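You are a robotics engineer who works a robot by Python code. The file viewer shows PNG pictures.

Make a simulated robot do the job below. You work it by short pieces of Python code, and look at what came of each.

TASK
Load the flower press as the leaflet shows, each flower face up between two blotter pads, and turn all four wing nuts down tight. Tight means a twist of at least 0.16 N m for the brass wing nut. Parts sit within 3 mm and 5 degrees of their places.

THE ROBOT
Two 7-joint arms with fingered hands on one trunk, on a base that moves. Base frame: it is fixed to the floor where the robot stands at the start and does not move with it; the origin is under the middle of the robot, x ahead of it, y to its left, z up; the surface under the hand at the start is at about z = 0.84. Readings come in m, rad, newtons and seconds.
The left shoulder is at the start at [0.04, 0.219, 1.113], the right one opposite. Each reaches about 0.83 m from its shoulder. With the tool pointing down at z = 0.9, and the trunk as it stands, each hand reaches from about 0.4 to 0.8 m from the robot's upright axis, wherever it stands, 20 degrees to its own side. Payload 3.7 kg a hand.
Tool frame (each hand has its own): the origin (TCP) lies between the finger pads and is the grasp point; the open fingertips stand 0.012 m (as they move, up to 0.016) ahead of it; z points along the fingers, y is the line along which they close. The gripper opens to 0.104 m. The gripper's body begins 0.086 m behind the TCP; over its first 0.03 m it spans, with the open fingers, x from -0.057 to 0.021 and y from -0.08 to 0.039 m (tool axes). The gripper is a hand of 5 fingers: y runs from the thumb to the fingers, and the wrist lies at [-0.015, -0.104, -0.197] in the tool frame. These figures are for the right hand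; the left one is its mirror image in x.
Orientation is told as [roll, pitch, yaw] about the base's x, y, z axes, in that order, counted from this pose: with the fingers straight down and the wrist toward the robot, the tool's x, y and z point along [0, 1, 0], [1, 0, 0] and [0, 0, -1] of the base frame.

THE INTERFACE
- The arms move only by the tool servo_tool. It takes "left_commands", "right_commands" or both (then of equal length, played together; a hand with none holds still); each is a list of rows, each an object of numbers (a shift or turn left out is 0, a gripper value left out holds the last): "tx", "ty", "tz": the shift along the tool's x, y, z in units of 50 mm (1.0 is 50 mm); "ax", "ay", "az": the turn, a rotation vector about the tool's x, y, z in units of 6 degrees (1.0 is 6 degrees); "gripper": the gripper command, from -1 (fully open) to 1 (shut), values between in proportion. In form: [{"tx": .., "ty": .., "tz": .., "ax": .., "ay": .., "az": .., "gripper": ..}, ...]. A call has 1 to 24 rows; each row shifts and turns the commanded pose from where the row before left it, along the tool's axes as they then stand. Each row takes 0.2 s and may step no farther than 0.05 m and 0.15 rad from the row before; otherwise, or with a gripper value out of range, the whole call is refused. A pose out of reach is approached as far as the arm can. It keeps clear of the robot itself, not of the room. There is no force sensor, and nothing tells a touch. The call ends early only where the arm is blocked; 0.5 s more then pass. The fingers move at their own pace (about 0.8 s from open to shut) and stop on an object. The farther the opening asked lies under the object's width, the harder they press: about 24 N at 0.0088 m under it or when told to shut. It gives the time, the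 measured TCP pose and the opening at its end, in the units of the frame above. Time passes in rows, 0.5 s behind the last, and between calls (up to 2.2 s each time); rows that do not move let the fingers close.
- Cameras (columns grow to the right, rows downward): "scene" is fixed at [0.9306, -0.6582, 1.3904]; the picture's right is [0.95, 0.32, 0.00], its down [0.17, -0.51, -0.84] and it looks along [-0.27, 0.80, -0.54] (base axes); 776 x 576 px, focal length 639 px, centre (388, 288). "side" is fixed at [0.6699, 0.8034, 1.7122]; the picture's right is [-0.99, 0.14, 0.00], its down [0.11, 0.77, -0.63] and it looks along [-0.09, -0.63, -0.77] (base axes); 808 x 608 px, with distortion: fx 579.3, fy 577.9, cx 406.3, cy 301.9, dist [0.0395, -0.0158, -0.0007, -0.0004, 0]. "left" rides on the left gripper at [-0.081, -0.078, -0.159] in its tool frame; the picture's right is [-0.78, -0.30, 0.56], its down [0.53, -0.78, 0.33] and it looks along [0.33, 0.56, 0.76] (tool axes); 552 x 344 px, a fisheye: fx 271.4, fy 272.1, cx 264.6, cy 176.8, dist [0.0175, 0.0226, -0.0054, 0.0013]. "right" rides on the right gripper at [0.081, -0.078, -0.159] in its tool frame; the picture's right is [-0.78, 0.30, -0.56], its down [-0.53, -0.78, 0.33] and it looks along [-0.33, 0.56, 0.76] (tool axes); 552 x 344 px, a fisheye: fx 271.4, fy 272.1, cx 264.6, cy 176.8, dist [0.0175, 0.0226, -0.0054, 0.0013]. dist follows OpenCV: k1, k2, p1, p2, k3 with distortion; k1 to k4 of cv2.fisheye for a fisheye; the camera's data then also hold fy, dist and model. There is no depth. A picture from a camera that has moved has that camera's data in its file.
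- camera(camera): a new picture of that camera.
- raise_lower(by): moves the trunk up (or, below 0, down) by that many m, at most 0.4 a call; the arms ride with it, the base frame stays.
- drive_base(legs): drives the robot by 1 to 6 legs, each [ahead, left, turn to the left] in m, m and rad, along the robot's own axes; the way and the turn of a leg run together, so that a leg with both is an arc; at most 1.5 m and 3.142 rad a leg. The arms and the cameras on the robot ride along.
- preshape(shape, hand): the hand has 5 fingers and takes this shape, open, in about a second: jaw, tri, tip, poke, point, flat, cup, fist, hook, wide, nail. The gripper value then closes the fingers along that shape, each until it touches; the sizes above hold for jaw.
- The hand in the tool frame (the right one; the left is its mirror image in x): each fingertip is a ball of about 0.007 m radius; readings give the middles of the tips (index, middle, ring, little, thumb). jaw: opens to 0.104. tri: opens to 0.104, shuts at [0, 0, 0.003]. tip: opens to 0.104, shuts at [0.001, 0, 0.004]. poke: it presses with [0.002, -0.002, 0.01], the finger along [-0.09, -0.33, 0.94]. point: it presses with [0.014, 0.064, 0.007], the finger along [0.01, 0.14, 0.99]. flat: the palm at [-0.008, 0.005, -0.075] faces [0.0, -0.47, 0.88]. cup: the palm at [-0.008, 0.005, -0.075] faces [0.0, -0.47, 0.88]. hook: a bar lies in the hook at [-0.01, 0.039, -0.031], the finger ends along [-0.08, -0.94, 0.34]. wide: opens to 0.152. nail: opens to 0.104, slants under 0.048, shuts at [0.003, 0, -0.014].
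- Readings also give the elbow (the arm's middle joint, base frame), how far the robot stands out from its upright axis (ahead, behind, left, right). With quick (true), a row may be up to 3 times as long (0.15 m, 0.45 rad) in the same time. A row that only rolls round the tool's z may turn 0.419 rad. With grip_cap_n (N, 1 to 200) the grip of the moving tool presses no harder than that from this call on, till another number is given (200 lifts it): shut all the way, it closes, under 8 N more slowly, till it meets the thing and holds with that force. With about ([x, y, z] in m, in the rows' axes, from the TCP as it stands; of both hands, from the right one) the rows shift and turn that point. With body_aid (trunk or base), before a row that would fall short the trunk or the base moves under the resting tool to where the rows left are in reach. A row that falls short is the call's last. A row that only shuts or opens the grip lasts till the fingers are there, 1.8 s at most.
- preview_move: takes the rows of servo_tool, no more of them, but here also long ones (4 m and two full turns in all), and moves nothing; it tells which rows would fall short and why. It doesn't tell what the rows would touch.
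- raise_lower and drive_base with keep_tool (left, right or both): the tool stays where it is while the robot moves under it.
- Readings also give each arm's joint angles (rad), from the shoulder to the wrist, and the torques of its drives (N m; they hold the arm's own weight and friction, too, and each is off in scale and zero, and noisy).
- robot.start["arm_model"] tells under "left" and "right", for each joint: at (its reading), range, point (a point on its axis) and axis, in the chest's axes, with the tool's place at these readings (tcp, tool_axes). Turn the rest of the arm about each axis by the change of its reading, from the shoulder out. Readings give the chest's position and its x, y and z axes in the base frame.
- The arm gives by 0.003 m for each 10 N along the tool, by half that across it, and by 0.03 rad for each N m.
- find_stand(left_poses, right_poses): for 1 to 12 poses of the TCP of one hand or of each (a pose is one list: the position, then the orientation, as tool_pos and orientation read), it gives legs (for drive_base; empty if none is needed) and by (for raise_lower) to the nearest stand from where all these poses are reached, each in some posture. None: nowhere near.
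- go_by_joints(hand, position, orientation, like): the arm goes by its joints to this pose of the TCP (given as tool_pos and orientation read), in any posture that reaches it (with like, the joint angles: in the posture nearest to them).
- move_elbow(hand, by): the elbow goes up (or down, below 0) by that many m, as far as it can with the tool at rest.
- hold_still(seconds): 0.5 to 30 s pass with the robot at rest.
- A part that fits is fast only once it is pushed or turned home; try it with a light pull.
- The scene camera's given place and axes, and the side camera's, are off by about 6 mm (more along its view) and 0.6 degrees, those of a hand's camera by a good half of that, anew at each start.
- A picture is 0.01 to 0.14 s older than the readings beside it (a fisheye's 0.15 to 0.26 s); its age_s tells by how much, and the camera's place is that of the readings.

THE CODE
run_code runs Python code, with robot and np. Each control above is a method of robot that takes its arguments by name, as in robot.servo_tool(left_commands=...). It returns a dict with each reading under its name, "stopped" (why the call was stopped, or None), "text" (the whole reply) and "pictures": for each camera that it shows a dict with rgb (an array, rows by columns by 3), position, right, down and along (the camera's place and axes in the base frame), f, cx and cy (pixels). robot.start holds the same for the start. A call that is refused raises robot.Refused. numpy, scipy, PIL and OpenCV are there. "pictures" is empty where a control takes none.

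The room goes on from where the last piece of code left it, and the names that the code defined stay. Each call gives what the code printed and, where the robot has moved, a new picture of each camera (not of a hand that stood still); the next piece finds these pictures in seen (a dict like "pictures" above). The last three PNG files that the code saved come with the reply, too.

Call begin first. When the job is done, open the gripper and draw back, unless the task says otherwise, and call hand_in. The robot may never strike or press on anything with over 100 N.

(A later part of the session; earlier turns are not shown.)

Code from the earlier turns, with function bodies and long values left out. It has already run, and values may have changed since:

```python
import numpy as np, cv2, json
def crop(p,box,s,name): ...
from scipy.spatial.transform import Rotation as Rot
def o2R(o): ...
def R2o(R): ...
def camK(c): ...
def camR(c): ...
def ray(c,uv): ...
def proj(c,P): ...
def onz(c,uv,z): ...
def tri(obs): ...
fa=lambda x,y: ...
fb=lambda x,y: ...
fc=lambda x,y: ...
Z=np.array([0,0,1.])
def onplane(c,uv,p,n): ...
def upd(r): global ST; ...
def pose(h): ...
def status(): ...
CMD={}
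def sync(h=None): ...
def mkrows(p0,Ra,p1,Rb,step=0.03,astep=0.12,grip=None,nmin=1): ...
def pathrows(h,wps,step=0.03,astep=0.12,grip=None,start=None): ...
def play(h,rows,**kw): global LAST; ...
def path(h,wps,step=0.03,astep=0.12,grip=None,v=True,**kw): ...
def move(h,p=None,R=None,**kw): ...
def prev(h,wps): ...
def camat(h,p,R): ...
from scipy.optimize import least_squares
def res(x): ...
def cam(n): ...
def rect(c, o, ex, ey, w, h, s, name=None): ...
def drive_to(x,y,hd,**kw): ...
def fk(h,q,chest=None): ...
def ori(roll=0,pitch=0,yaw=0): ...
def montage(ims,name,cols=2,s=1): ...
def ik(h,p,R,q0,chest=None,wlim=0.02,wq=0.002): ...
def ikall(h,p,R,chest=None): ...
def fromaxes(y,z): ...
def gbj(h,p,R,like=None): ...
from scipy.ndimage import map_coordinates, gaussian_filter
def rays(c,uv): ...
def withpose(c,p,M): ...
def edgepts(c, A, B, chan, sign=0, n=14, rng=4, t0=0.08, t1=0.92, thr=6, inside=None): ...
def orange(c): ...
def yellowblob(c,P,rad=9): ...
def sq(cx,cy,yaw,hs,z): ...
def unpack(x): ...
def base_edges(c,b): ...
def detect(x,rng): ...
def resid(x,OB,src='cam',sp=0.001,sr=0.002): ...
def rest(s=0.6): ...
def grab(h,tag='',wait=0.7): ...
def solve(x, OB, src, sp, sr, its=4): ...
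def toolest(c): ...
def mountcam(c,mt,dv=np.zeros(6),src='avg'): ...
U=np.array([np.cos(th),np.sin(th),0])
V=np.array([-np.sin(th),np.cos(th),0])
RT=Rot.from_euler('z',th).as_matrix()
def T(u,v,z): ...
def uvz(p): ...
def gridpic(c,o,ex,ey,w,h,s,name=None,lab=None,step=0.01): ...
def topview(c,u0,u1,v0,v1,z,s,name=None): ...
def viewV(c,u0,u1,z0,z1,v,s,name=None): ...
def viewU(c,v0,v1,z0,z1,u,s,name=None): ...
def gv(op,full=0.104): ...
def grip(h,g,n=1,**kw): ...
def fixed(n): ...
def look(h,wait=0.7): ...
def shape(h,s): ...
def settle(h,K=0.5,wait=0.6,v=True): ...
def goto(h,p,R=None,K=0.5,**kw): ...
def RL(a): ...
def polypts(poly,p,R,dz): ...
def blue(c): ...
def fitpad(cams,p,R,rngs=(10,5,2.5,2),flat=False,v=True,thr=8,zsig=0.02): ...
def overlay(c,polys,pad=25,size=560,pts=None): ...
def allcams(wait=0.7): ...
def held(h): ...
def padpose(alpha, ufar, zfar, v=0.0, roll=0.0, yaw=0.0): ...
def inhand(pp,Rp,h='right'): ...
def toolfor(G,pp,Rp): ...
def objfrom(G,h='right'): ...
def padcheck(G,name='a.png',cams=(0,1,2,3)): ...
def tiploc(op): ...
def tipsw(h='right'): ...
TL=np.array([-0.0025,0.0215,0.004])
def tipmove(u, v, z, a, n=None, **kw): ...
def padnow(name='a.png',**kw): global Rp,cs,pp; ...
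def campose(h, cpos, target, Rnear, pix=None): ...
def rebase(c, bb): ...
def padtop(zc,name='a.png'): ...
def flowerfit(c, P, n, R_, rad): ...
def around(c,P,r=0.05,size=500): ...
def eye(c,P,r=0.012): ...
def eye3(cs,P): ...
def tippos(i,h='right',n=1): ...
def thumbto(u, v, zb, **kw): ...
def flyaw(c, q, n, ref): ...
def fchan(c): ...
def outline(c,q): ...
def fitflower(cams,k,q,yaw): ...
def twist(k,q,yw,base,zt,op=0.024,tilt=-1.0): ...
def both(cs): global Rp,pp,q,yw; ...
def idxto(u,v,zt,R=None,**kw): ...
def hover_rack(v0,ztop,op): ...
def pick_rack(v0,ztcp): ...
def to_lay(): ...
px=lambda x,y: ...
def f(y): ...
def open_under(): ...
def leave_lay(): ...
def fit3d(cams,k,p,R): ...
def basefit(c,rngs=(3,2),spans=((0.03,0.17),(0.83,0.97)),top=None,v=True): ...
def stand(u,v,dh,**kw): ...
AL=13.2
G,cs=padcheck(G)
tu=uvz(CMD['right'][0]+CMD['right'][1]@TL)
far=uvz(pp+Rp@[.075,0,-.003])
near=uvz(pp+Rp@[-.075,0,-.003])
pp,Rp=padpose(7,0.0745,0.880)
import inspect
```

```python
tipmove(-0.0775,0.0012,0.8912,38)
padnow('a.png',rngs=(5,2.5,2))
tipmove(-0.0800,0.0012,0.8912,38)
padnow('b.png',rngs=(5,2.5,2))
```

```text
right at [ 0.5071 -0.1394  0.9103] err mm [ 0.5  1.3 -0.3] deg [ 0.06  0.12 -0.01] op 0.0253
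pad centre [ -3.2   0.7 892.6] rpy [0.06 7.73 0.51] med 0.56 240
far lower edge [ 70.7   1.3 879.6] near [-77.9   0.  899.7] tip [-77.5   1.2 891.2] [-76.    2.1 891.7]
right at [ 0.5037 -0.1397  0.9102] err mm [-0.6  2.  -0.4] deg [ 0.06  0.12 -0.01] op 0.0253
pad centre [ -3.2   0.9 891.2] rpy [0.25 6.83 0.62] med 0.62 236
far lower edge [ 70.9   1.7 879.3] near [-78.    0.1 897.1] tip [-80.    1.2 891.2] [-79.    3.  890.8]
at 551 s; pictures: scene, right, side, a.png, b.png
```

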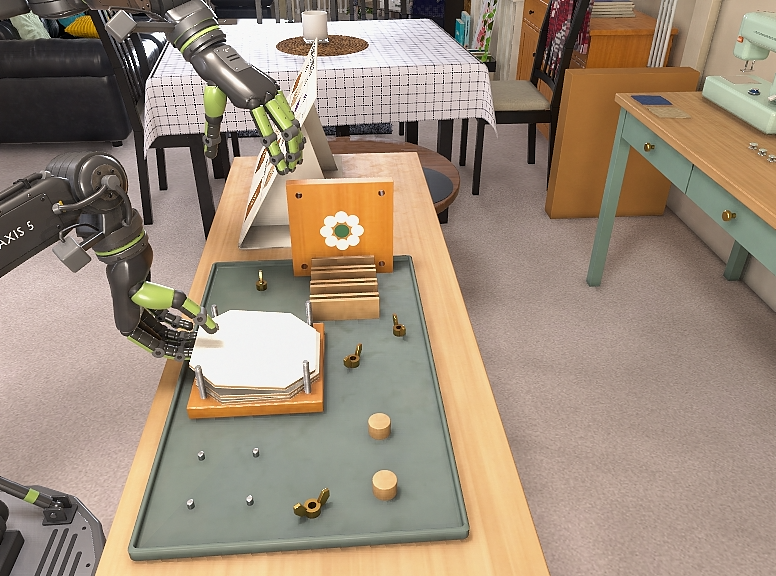

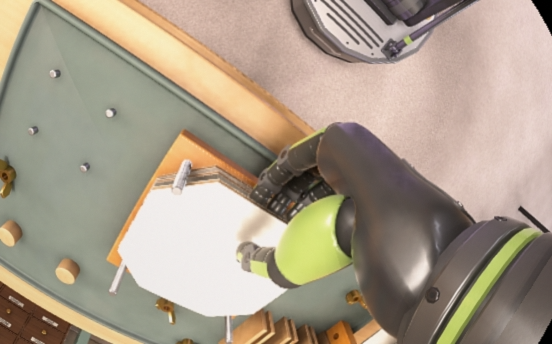

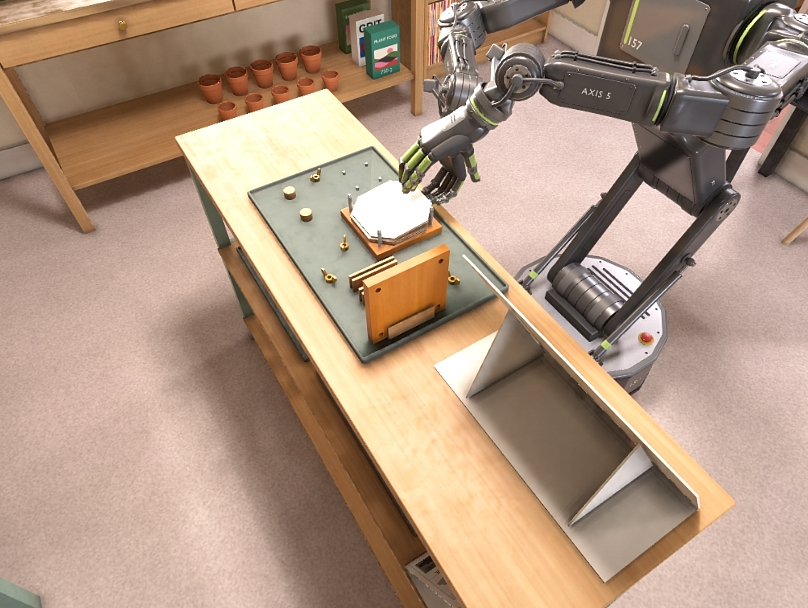

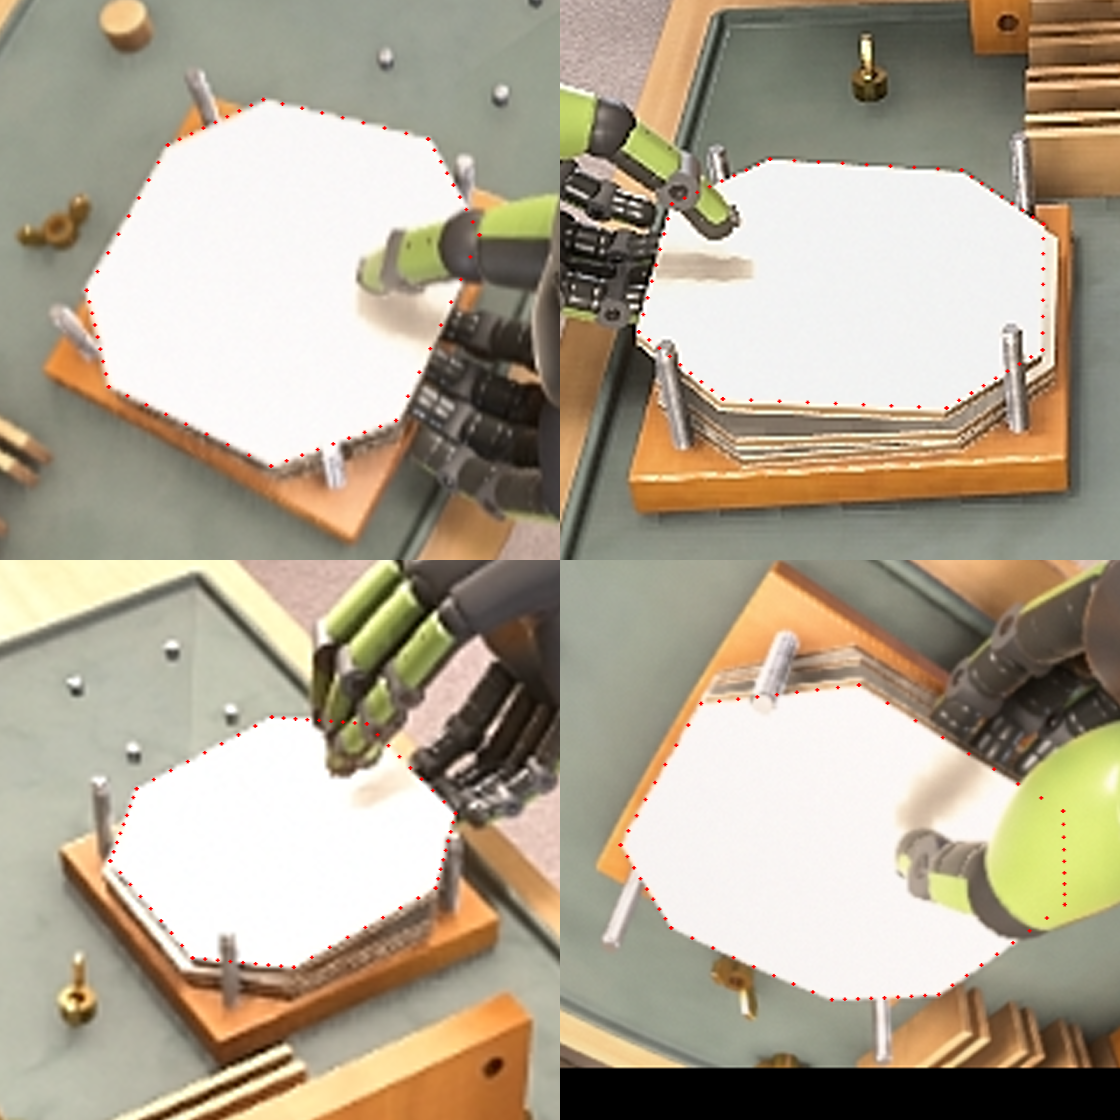

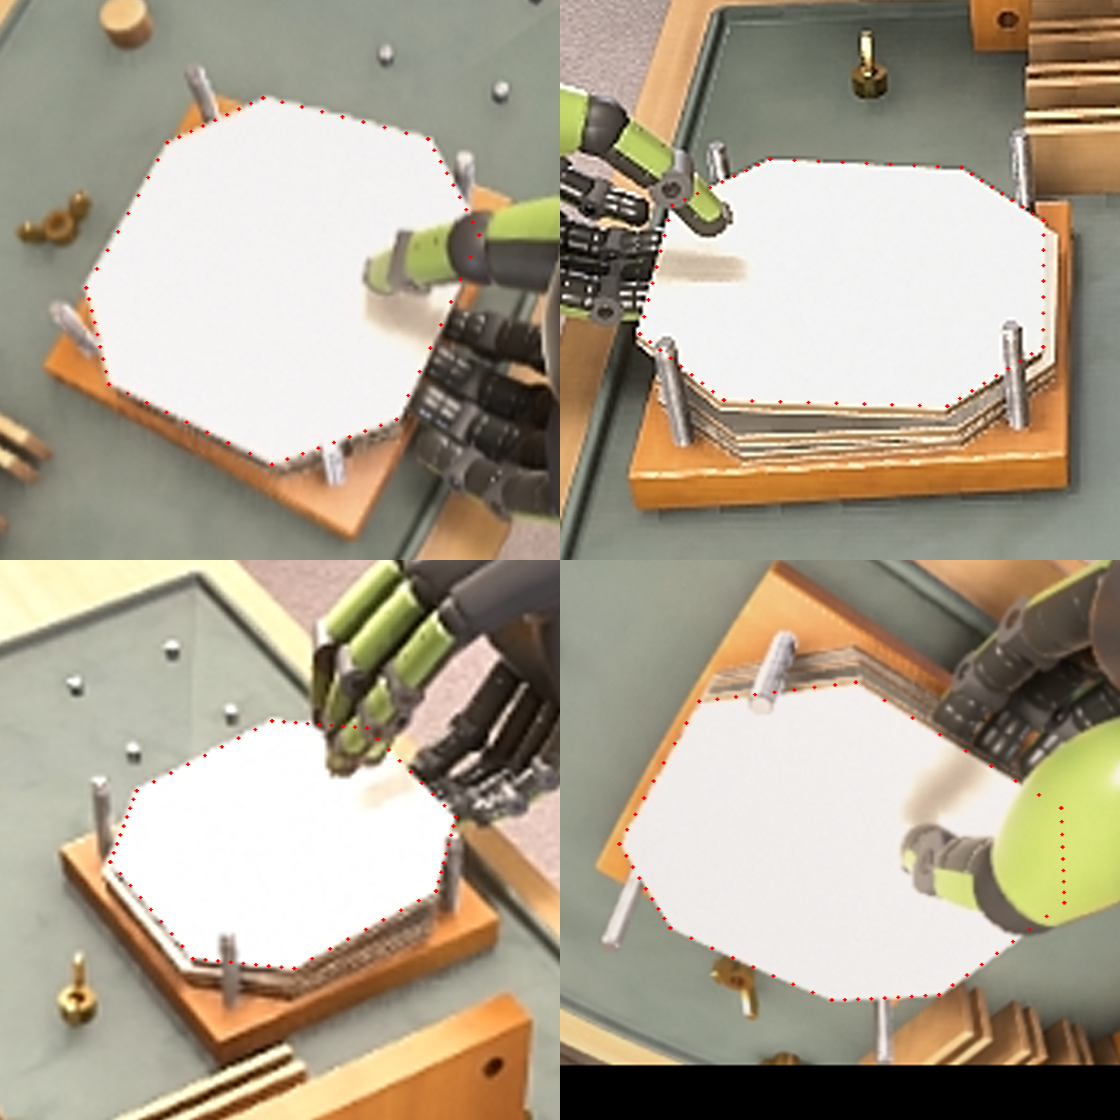

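```python
tipmove(-0.0820,0.0002,0.8912,38)
padnow('a.png',rngs=(5,2.5,2))
tipmove(-0.0780,0.0002,0.8912,38)
padnow('b.png',rngs=(5,2.5,2))
```

```text
right at [ 0.5025 -0.142   0.9105] err mm [-0.4  1.4 -0.1] deg [ 0.06  0.12 -0.13] op 0.0253
pad centre [ -3.3   0.6 891.2] rpy [0.01 6.64 0.74] med 0.58 239
far lower edge [ 70.8   1.5 879.5] near [-78.1  -0.4 896.9] tip [-82.    0.2 891.2] [-81.3   1.5 891.9]
right at [ 0.5055 -0.1397  0.9103] err mm [-1.1  2.1 -0.3] deg [0.13 0.15 0.08] op 0.0253
pad centre [  0.    0.5 891. ] rpy [-0.48  7.24  0.26] med 0.47 232
far lower edge [ 74.1   0.8 878.6] near [-74.7   0.1 897.5] tip [-78.    0.2 891.2] [-77.6   1.8 891.4]
at 555 s; pictures: scene, side, a.png, b.png
```

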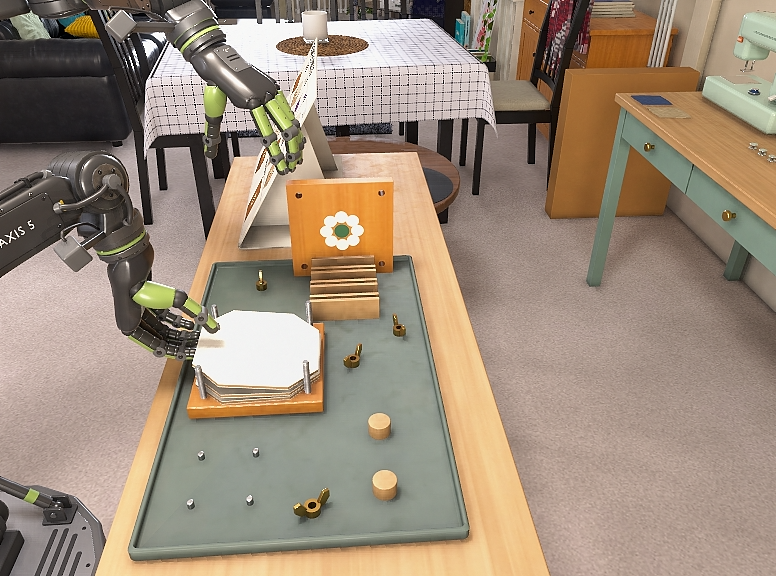

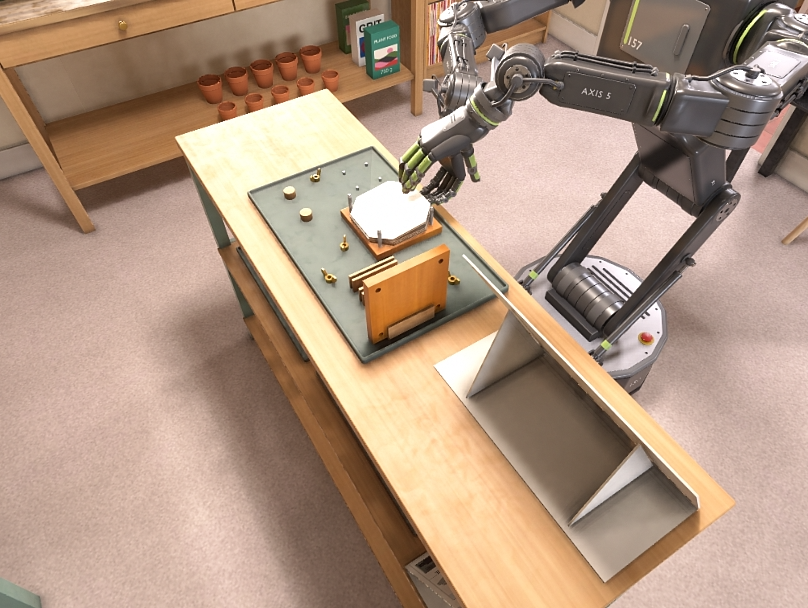

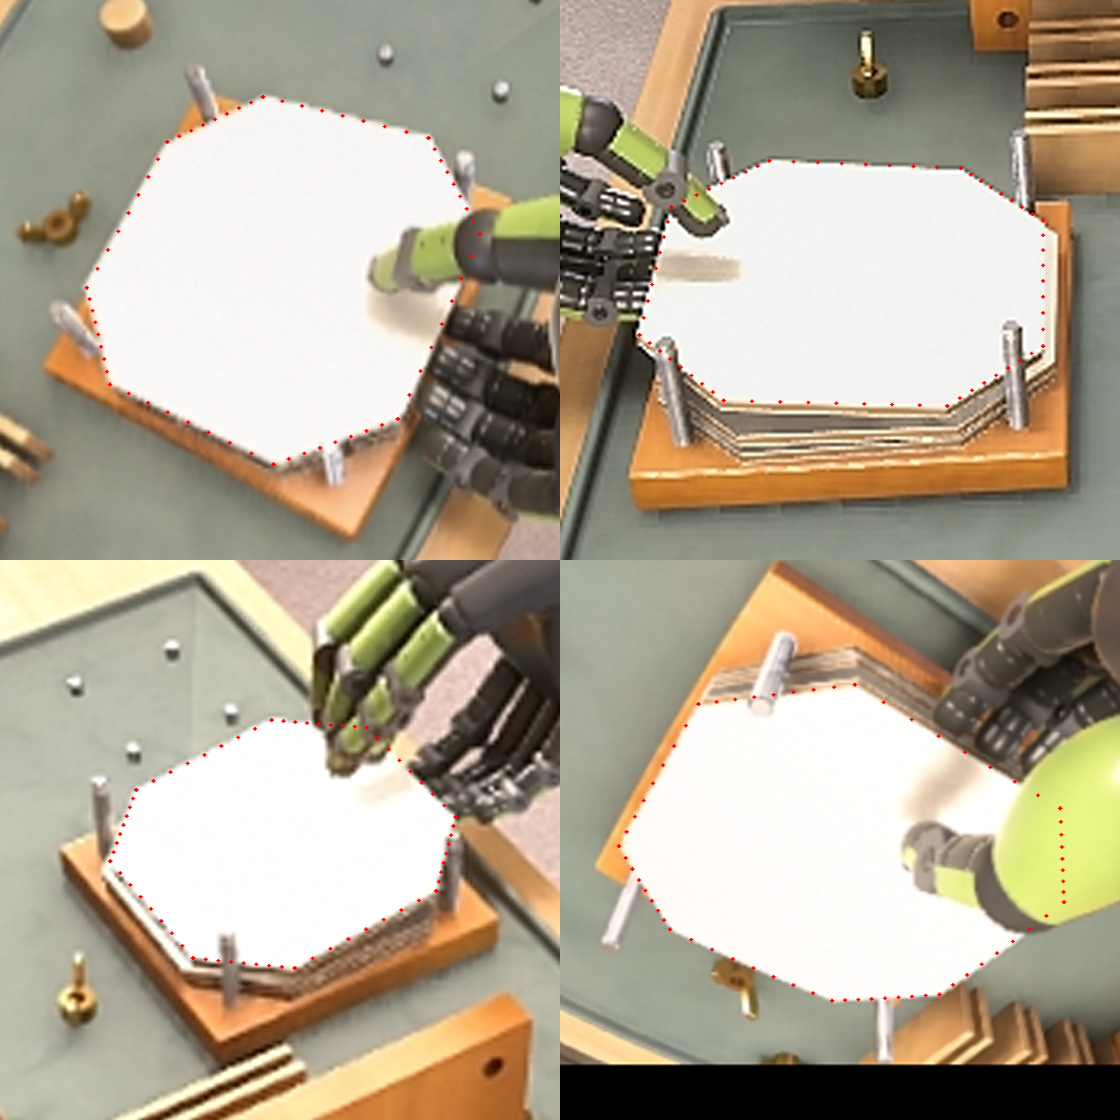

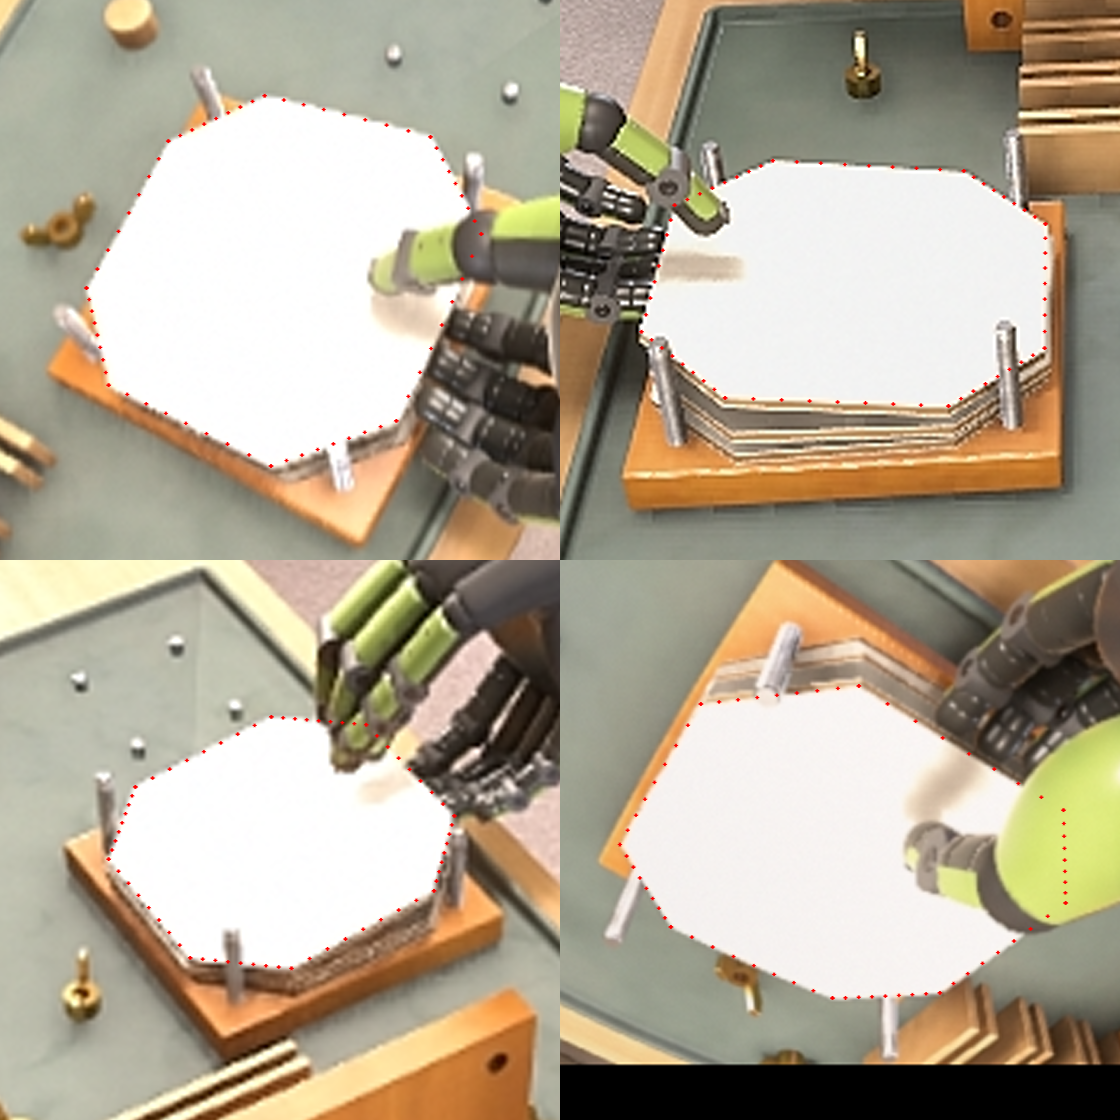

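```python
tipmove(-0.089,0.0,0.890,38,n=1)
pp,Rp=padpose(0,0.075,0.882)
padnow('a.png')
```

```text
right at [ 0.4949 -0.1464  0.9087] err mm [-1.6  0.  -0.7] deg [ 0.01 -0.02 -0.03] op 0.0253
pad centre [  0.9   0.3 883.8] rpy [ 0.09 -0.13 -0.14] med 0.39 246
far lower edge [ 75.9   0.1 881. ] near [-74.1   0.5 880.7] tip [-89.   0. 890.] [-89.7   0.3 889.5]
at 558 s; pictures: scene, right, side, a.png
```

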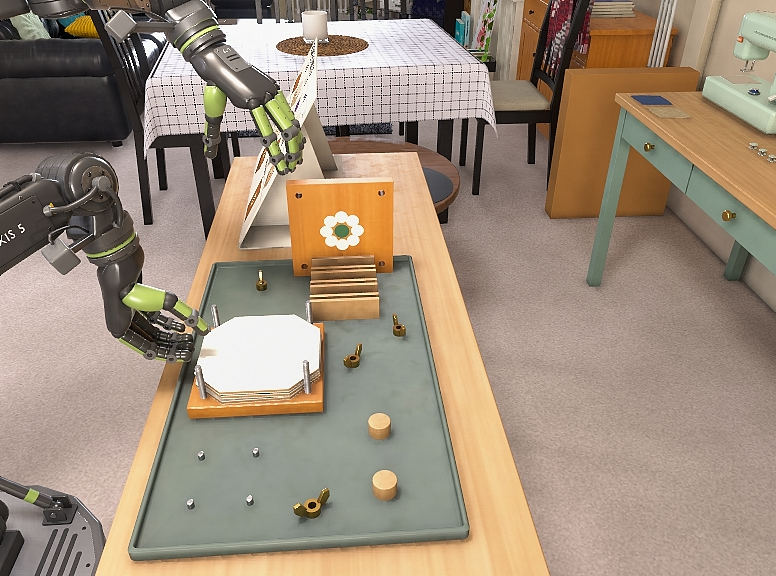

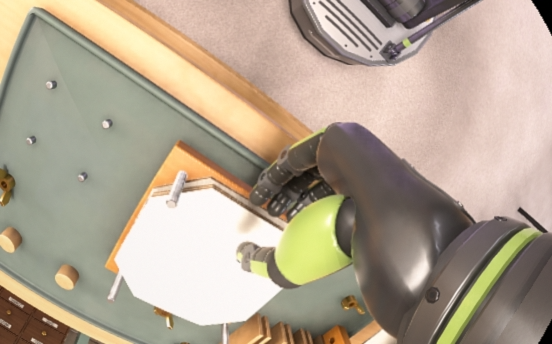

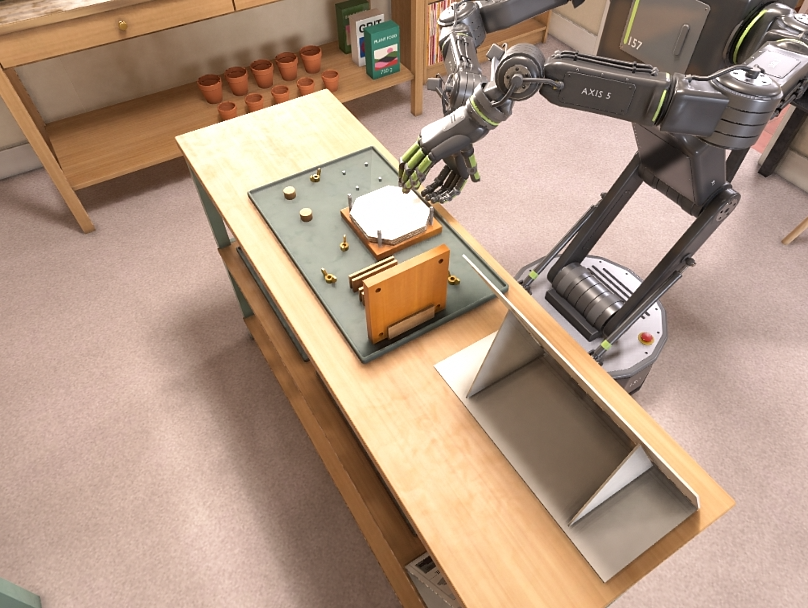

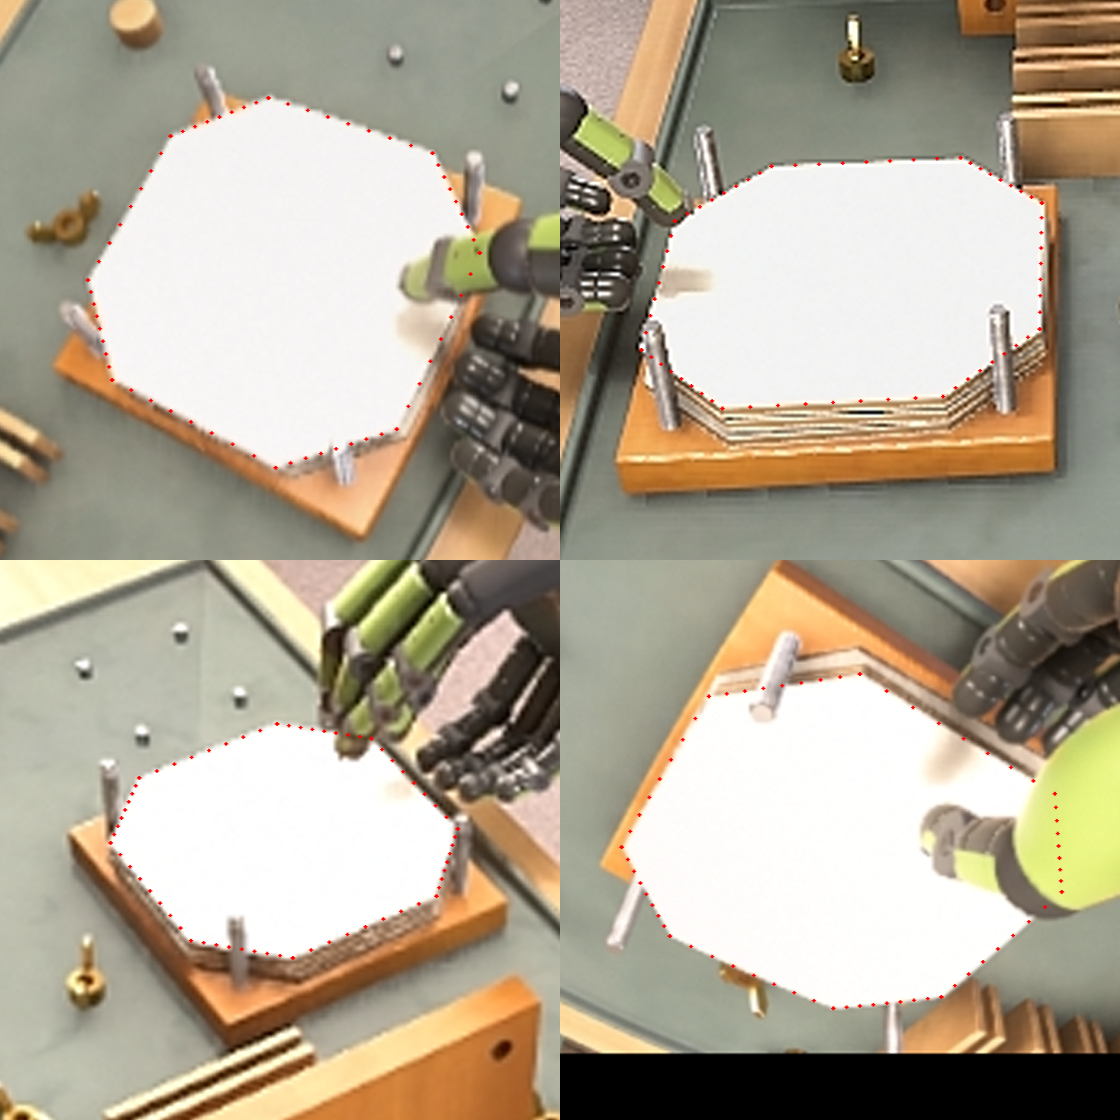

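```python
leave_lay()
status()
print(uvz(pose('right')[0]), uvz(pose('left')[0]))
```

```text
right at [ 0.4908 -0.1461  0.914 ] err mm [ 0.  -0.5  0.6] deg [ 0.06  0.12 -0.07] op 0.0253
left [0.4961 0.0296 1.0799] [-0.2  0.1 -6.4] op 0.1035 jaw q [ 1.738  0.372 -1.623  1.227  1.485 -1.023  0.389] elb [0.1163 0.1624 1.2592]
right [ 0.5581 -0.2483  1.0312] [  -0.2   51.9 -156.6] op 0.0253 jaw q [ 1.304  0.737 -1.096  1.655  1.192 -1.695 -2.335] elb [ 0.3593 -0.5349  1.152 ]
base [-0.068, -0.2612, 0.418] chest [-0.0625, -0.2615, 1.2091] t 561.9 stopped None
[-0.0631 -0.1205  1.0312] [-0.0091  0.1591  1.0799]
at 562 s; pictures: scene, right, side
```

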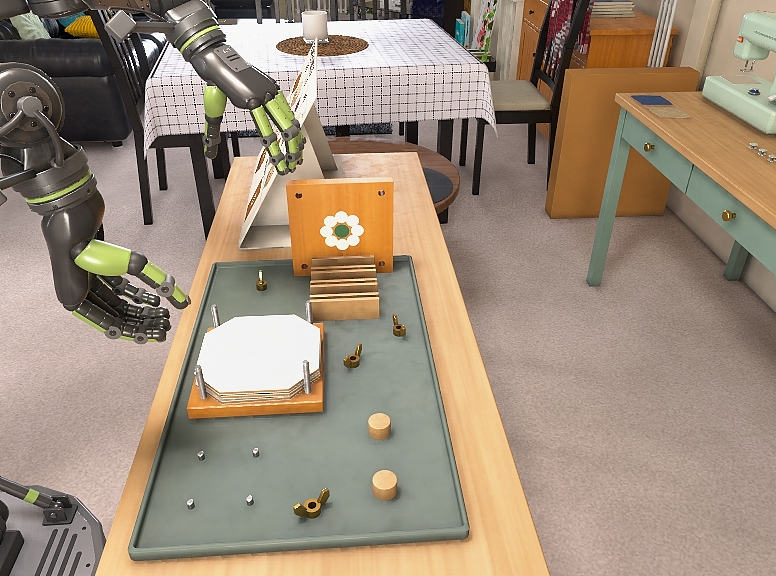

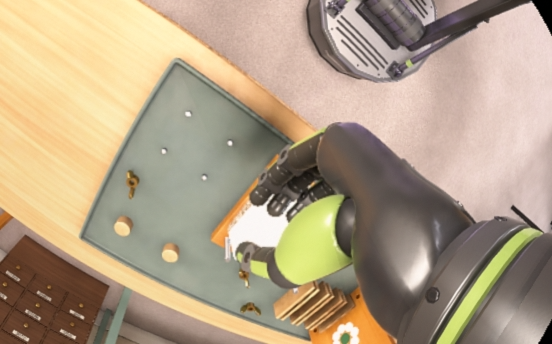

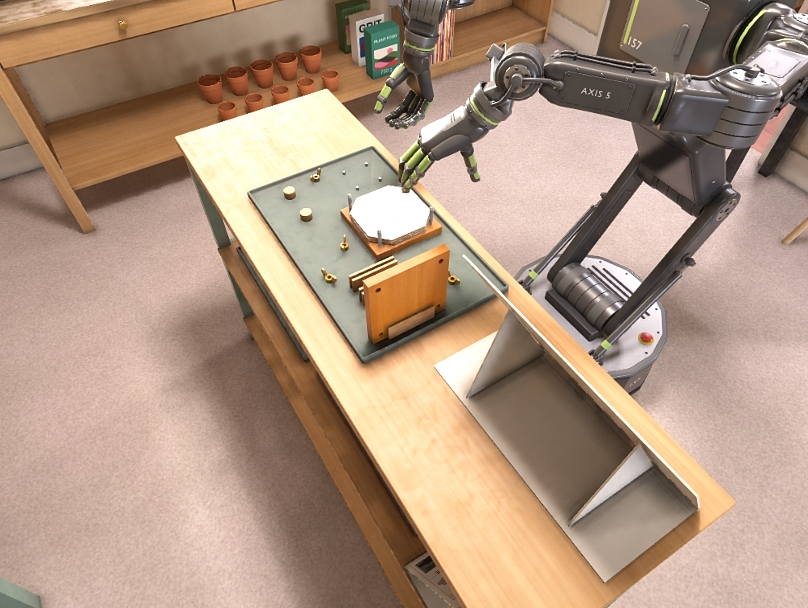

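```python
import types
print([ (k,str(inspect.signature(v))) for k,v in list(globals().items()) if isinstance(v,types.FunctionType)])
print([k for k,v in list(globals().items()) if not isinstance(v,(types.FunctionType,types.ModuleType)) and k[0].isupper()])
cs=fixed('scene'); cd=fixed('side')
a=viewV(cs,0.01,0.21,0.84,1.03,0.236,5000,'a.png')
b=viewV(cd,0.01,0.21,0.84,1.03,0.254,5000,'b.png')
```

```text
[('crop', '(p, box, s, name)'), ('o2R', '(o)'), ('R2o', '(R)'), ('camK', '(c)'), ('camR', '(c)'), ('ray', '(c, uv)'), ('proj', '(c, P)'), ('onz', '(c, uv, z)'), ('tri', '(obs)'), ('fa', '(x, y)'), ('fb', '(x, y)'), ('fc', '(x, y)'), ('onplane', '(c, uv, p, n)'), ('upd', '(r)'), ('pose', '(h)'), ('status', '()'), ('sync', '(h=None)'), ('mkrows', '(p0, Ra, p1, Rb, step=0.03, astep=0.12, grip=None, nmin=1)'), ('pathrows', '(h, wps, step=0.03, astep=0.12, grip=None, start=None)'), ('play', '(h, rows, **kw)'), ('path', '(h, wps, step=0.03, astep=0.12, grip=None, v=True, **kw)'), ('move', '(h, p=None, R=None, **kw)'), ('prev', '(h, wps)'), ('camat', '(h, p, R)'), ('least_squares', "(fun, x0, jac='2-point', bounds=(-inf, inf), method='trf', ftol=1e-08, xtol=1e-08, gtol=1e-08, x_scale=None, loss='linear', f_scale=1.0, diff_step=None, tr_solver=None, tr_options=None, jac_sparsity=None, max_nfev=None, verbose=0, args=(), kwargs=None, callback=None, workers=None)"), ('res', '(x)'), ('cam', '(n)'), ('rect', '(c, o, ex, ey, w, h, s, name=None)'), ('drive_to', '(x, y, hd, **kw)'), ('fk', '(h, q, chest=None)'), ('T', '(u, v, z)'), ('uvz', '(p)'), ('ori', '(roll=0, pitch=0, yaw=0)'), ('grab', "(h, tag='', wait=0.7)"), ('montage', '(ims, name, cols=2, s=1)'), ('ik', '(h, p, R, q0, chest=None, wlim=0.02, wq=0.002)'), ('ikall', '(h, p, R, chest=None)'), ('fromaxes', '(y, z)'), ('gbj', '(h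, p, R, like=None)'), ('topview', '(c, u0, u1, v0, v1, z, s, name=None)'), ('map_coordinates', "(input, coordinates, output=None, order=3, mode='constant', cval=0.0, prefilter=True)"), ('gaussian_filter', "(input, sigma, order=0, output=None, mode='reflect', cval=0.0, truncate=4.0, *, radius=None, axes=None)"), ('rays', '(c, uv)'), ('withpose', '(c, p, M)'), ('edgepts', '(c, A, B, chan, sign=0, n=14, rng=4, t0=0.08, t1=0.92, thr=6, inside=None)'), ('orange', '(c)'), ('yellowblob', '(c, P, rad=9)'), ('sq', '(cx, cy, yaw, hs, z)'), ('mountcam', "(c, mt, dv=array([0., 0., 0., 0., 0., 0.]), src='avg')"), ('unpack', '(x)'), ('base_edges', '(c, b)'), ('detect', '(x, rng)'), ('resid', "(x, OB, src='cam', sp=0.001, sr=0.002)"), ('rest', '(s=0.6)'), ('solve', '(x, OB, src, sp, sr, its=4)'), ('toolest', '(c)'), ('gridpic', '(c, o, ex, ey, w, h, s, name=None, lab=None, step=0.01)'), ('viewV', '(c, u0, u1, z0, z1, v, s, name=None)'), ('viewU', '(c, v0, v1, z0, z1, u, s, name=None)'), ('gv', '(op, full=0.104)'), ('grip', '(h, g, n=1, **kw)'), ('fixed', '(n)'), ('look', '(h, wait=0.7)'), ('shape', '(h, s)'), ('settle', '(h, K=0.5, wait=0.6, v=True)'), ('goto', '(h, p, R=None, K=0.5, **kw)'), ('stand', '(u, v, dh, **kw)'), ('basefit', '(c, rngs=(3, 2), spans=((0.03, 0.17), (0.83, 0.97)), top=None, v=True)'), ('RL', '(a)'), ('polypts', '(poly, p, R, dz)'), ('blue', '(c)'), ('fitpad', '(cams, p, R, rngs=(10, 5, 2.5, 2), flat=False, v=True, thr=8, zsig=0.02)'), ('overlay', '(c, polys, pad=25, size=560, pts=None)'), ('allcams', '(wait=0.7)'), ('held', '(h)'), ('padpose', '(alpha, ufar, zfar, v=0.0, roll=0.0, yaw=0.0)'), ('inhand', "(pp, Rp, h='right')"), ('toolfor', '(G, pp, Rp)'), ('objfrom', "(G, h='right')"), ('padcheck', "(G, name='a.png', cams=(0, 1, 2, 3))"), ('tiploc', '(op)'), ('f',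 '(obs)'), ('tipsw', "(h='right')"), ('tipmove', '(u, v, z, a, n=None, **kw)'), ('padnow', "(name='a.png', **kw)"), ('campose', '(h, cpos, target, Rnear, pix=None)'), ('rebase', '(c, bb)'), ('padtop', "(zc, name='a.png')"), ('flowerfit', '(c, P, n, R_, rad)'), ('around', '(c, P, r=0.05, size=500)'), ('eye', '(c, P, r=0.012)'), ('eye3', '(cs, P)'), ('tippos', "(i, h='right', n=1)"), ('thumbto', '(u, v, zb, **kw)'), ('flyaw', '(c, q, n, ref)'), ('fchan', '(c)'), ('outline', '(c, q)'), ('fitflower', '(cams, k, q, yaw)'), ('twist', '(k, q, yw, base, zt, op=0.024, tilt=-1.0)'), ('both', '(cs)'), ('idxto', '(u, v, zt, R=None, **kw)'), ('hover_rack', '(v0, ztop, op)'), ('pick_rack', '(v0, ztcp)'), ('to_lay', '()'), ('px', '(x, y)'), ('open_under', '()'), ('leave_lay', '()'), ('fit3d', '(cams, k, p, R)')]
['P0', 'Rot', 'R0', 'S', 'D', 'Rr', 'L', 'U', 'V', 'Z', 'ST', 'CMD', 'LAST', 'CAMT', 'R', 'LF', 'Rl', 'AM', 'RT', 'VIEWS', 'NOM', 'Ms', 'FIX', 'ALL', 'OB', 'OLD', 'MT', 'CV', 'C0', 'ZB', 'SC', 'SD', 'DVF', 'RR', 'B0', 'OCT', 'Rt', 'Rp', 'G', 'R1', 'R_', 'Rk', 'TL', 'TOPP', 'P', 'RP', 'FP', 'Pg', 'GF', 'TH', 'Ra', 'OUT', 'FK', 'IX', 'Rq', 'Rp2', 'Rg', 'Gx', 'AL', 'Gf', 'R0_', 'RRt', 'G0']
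at 562 s; pictures: a.png, b.png
```

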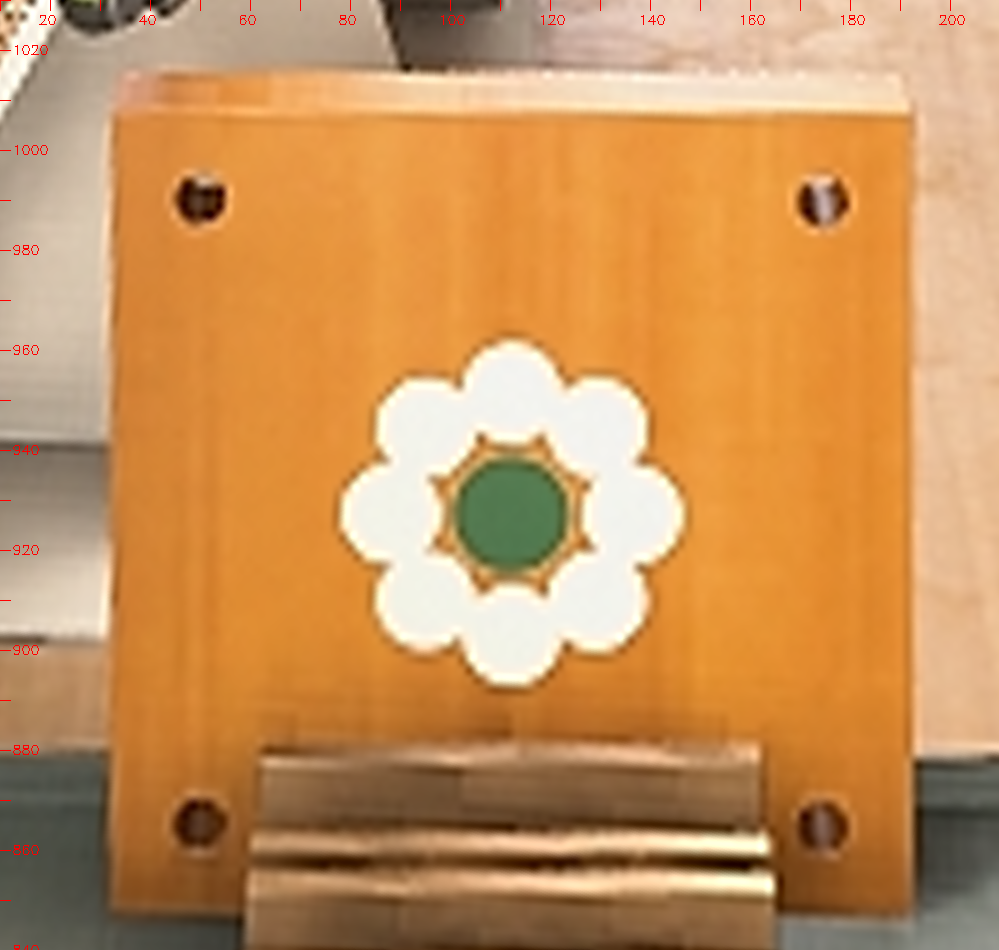

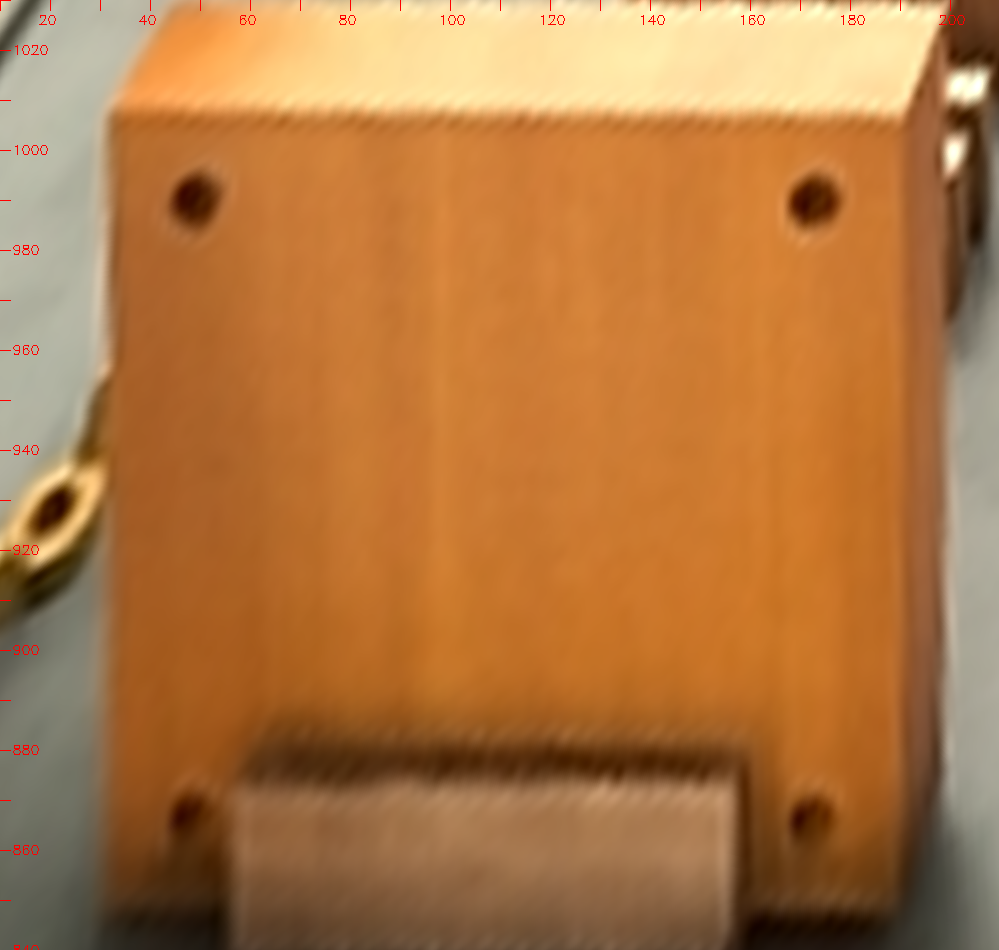

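```python
HS=0.080; HT=0.009; HB=0.062
def lidmodel():
    # rows: point(3), outward normal(3), kind
    M=[]
    def circ(cx,cy,r,z,kind,a0=0,a1=360,n=12):
        for a in np.radians(np.linspace(a0,a1,n,endpoint=(a1-a0<360))): M.append([cx+r*np.cos(a),cy+r*np.sin(a),z,np.cos(a),np.sin(a),0,kind])
    circ(0,0,0.0113,HT,0,n=16)
    for k in range(8):
        a=np.radians(45*k); circ(0.024*np.cos(a),0.024*np.sin(a),0.0106,HT,1,45*k-55,45*k+55,6)
    for sx in(-1,1):
        for sy in(-1,1): circ(sx*HB,sy*HB,0.005,HT,2,n=10); circ(sx*HB,sy*HB,0.005,-HT,3,n=10)
    for n_ in [(1,0),(0,1),(-1,0),(0,-1)]:
        for t in np.linspace(-0.072,0.072,13):
            for z,kind in((HT,4),(-HT,5)): M.append([n_[0]*HS-n_[1]*t,n_[1]*HS+n_[0]*t,z,n_[0],n_[1],0,kind])
    return np.array(M)
LM=lidmodel()
def chans(c):
    if 'chs' not in c:
        f=c['rgb'].astype(float); c['chs']=[f[...,0]-f[...,1],-f[...,2],f[...,0],f[...,0],-(f[...,0]-f[...,2]),-(f[...,0]-f[...,2])]
    return c['chs']
def seek(ch,p,m,rng,thr):
    H,W=ch.shape
    if not(3<p[0]<W-4 and 3<p[1]<H-4): return None
    s=np.arange(-rng-1,rng+1.01,0.25); q=p+s[:,None]*m; pr=map_coordinates(ch,[q[:,1],q[:,0]],order=1,mode='nearest')
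    g=(pr[8:]-pr[:-8])/2; sc=s[4:-4]; i=np.argmax(g)
    if g[i]<thr or i in(0,len(g)-1): return None
    w=np.clip(g-0.5*g[i],0,None); a=b=i
    while a>0 and w[a-1]>0:a-=1
    while b<len(g)-1 and w[b+1]>0:b+=1
    return p+m*(w[a:b+1]@sc[a:b+1]/w[a:b+1].sum())
def fitlid(cams,p,R,rngs=(6,3,2,1.5),v=True,sig=(.02,.02,.02,.3,.3,.3),kinds=(0,1,2,3,4,5)):
    p0,R0_=p.copy(),R.copy(); y=np.zeros(6)
    def PR(y): return p0+RT@y[:3],Rot.from_rotvec(RT@y[3:]).as_matrix()@R0_
    for rng in rngs:
        p,R=PR(y); E=[]
        for c in cams:
            cl=R.T@(c['position']-p); top=cl[2]>HT; bot=cl[2]<-HT; kd=LM[:,6].astype(int); side=((cl-LM[:,:3])*LM[:,3:6]).sum(1)>0
            vis=((kd<=2)&top)|((kd==3)&bot)|((kd==4)&(side!=top))|((kd==5)&(side!=bot)); vis&=np.isin(kd,kinds)
            Q=LM[vis]; W_=p+Q[:,:3]@R.T; tg=np.cross([0,0,1],Q[:,3:6])@R.T; uv=proj(c,W_); t2=proj(c,W_+tg*1e-4)-uv; nm=np.c_[t2[:,1],-t2[:,0]]; nm/=np.linalg.norm(nm,axis=1)[:,None]
            out=np.where((Q[:,6]>=4)[:,None],Q[:,:3]/0.08,Q[:,3:6]); nm*=np.sign(((proj(c,W_+out@R.T*1e-4)-uv)*nm).sum(1))[:,None]
            ch=chans(c); I=[];X=[]
            for i in range(len(Q)):
                e=seek(ch[int(Q[i,6])],uv[i],nm[i],rng,10)
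                if e is not None: I.append(i);X.append(e)
            if len(I)>3: E.append((c,Q[I,:3],nm[I],np.array(X),Q[I,6]))
        def f(y):
            p,R=PR(y); return np.concatenate([((proj(c,p+Q@R.T)-X)*nm).sum(1)/(0.5*max(1,rng/2)) for c,Q,nm,X,_ in E]+[y/np.array(sig)])
        s=least_squares(f,y,loss='cauchy',x_scale=[.001]*3+[.01]*3); y=s.x
    p,R=PR(y)
    if v: print('lid centre',(uvz(p)*1e3).round(1),'rpy',np.degrees(Rot.from_matrix(RT.T@R).as_euler('xyz')).round(2),'n',(RT.T@R[:,2]).round(3),'med',np.median(np.abs(s.fun)).round(2),[len(e[1]) for e in E])
    return p,R
def lidview(c,p,R,size=560,pad=15,extra=None):
    cl=R.T@(c['position']-p); kd=LM[:,6]; sel=(kd>=4)|((kd<=2) if cl[2]>0 else (kd==3)); uv=proj(c,p+LM[sel,:3]@R.T)
    m=(uv.min(0)+uv.max(0))/2; hw=int((uv.max(0)-uv.min(0)).max()/2+pad); x0,y0=int(m[0])-hw,int(m[1])-hw; s=size/(2*hw)
    im=cv2.warpAffine(np.ascontiguousarray(c['rgb']),np.array([[s,0,-x0*s],[0,s,-y0*s]]),(size,size),flags=cv2.INTER_CUBIC)
    for q in (uv-[x0,y0])*s: cv2.circle(im,(int(round(q[0]*8)),int(round(q[1]*8))),8,(0,0,255),-1,cv2.LINE_AA,3)
    if extra is not None:
        for q in (proj(c,extra)-[x0,y0])*s: cv2.circle(im,(int(round(q[0]*8)),int(round(q[1]*8))),12,(255,0,255),-1,cv2.LINE_AA,3)
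    return im
RLID0=np.c_[-Z,U,-V]; PLID0=T(0.112,0.245,0.9275)
cs=allcams(0)
pl,Rl_=fitlid(cs[:3],PLID0,RLID0)
for c in cs[:3]: fitlid([c],pl,Rl_,sig=(.003,.003,.003,.03,.03,.03))
montage([lidview(c,pl,Rl_) for c in cs],'a.png')
```

```text
lid centre [112.  245.1 927.4] rpy [-118.39   89.85  151.65] n [ 0.001 -1.    -0.001] med 0.49 [32, 141, 69]
lid centre [108.9 242.  932.8] rpy [176.92  87.95  87.36] n [ 0.008 -0.999 -0.036] med 0.55 [31]
lid centre [112.3 244.  927.9] rpy [-145.92   89.94  123.68] n [-0.007 -1.    -0.001] med 0.35 [141]
lid centre [109.9 243.6 925.9] rpy [-90.69  89.77 179.34] n [ 0.001 -1.    -0.   ] med 0.19 [70]
at 562 s; pictures: a.png
```

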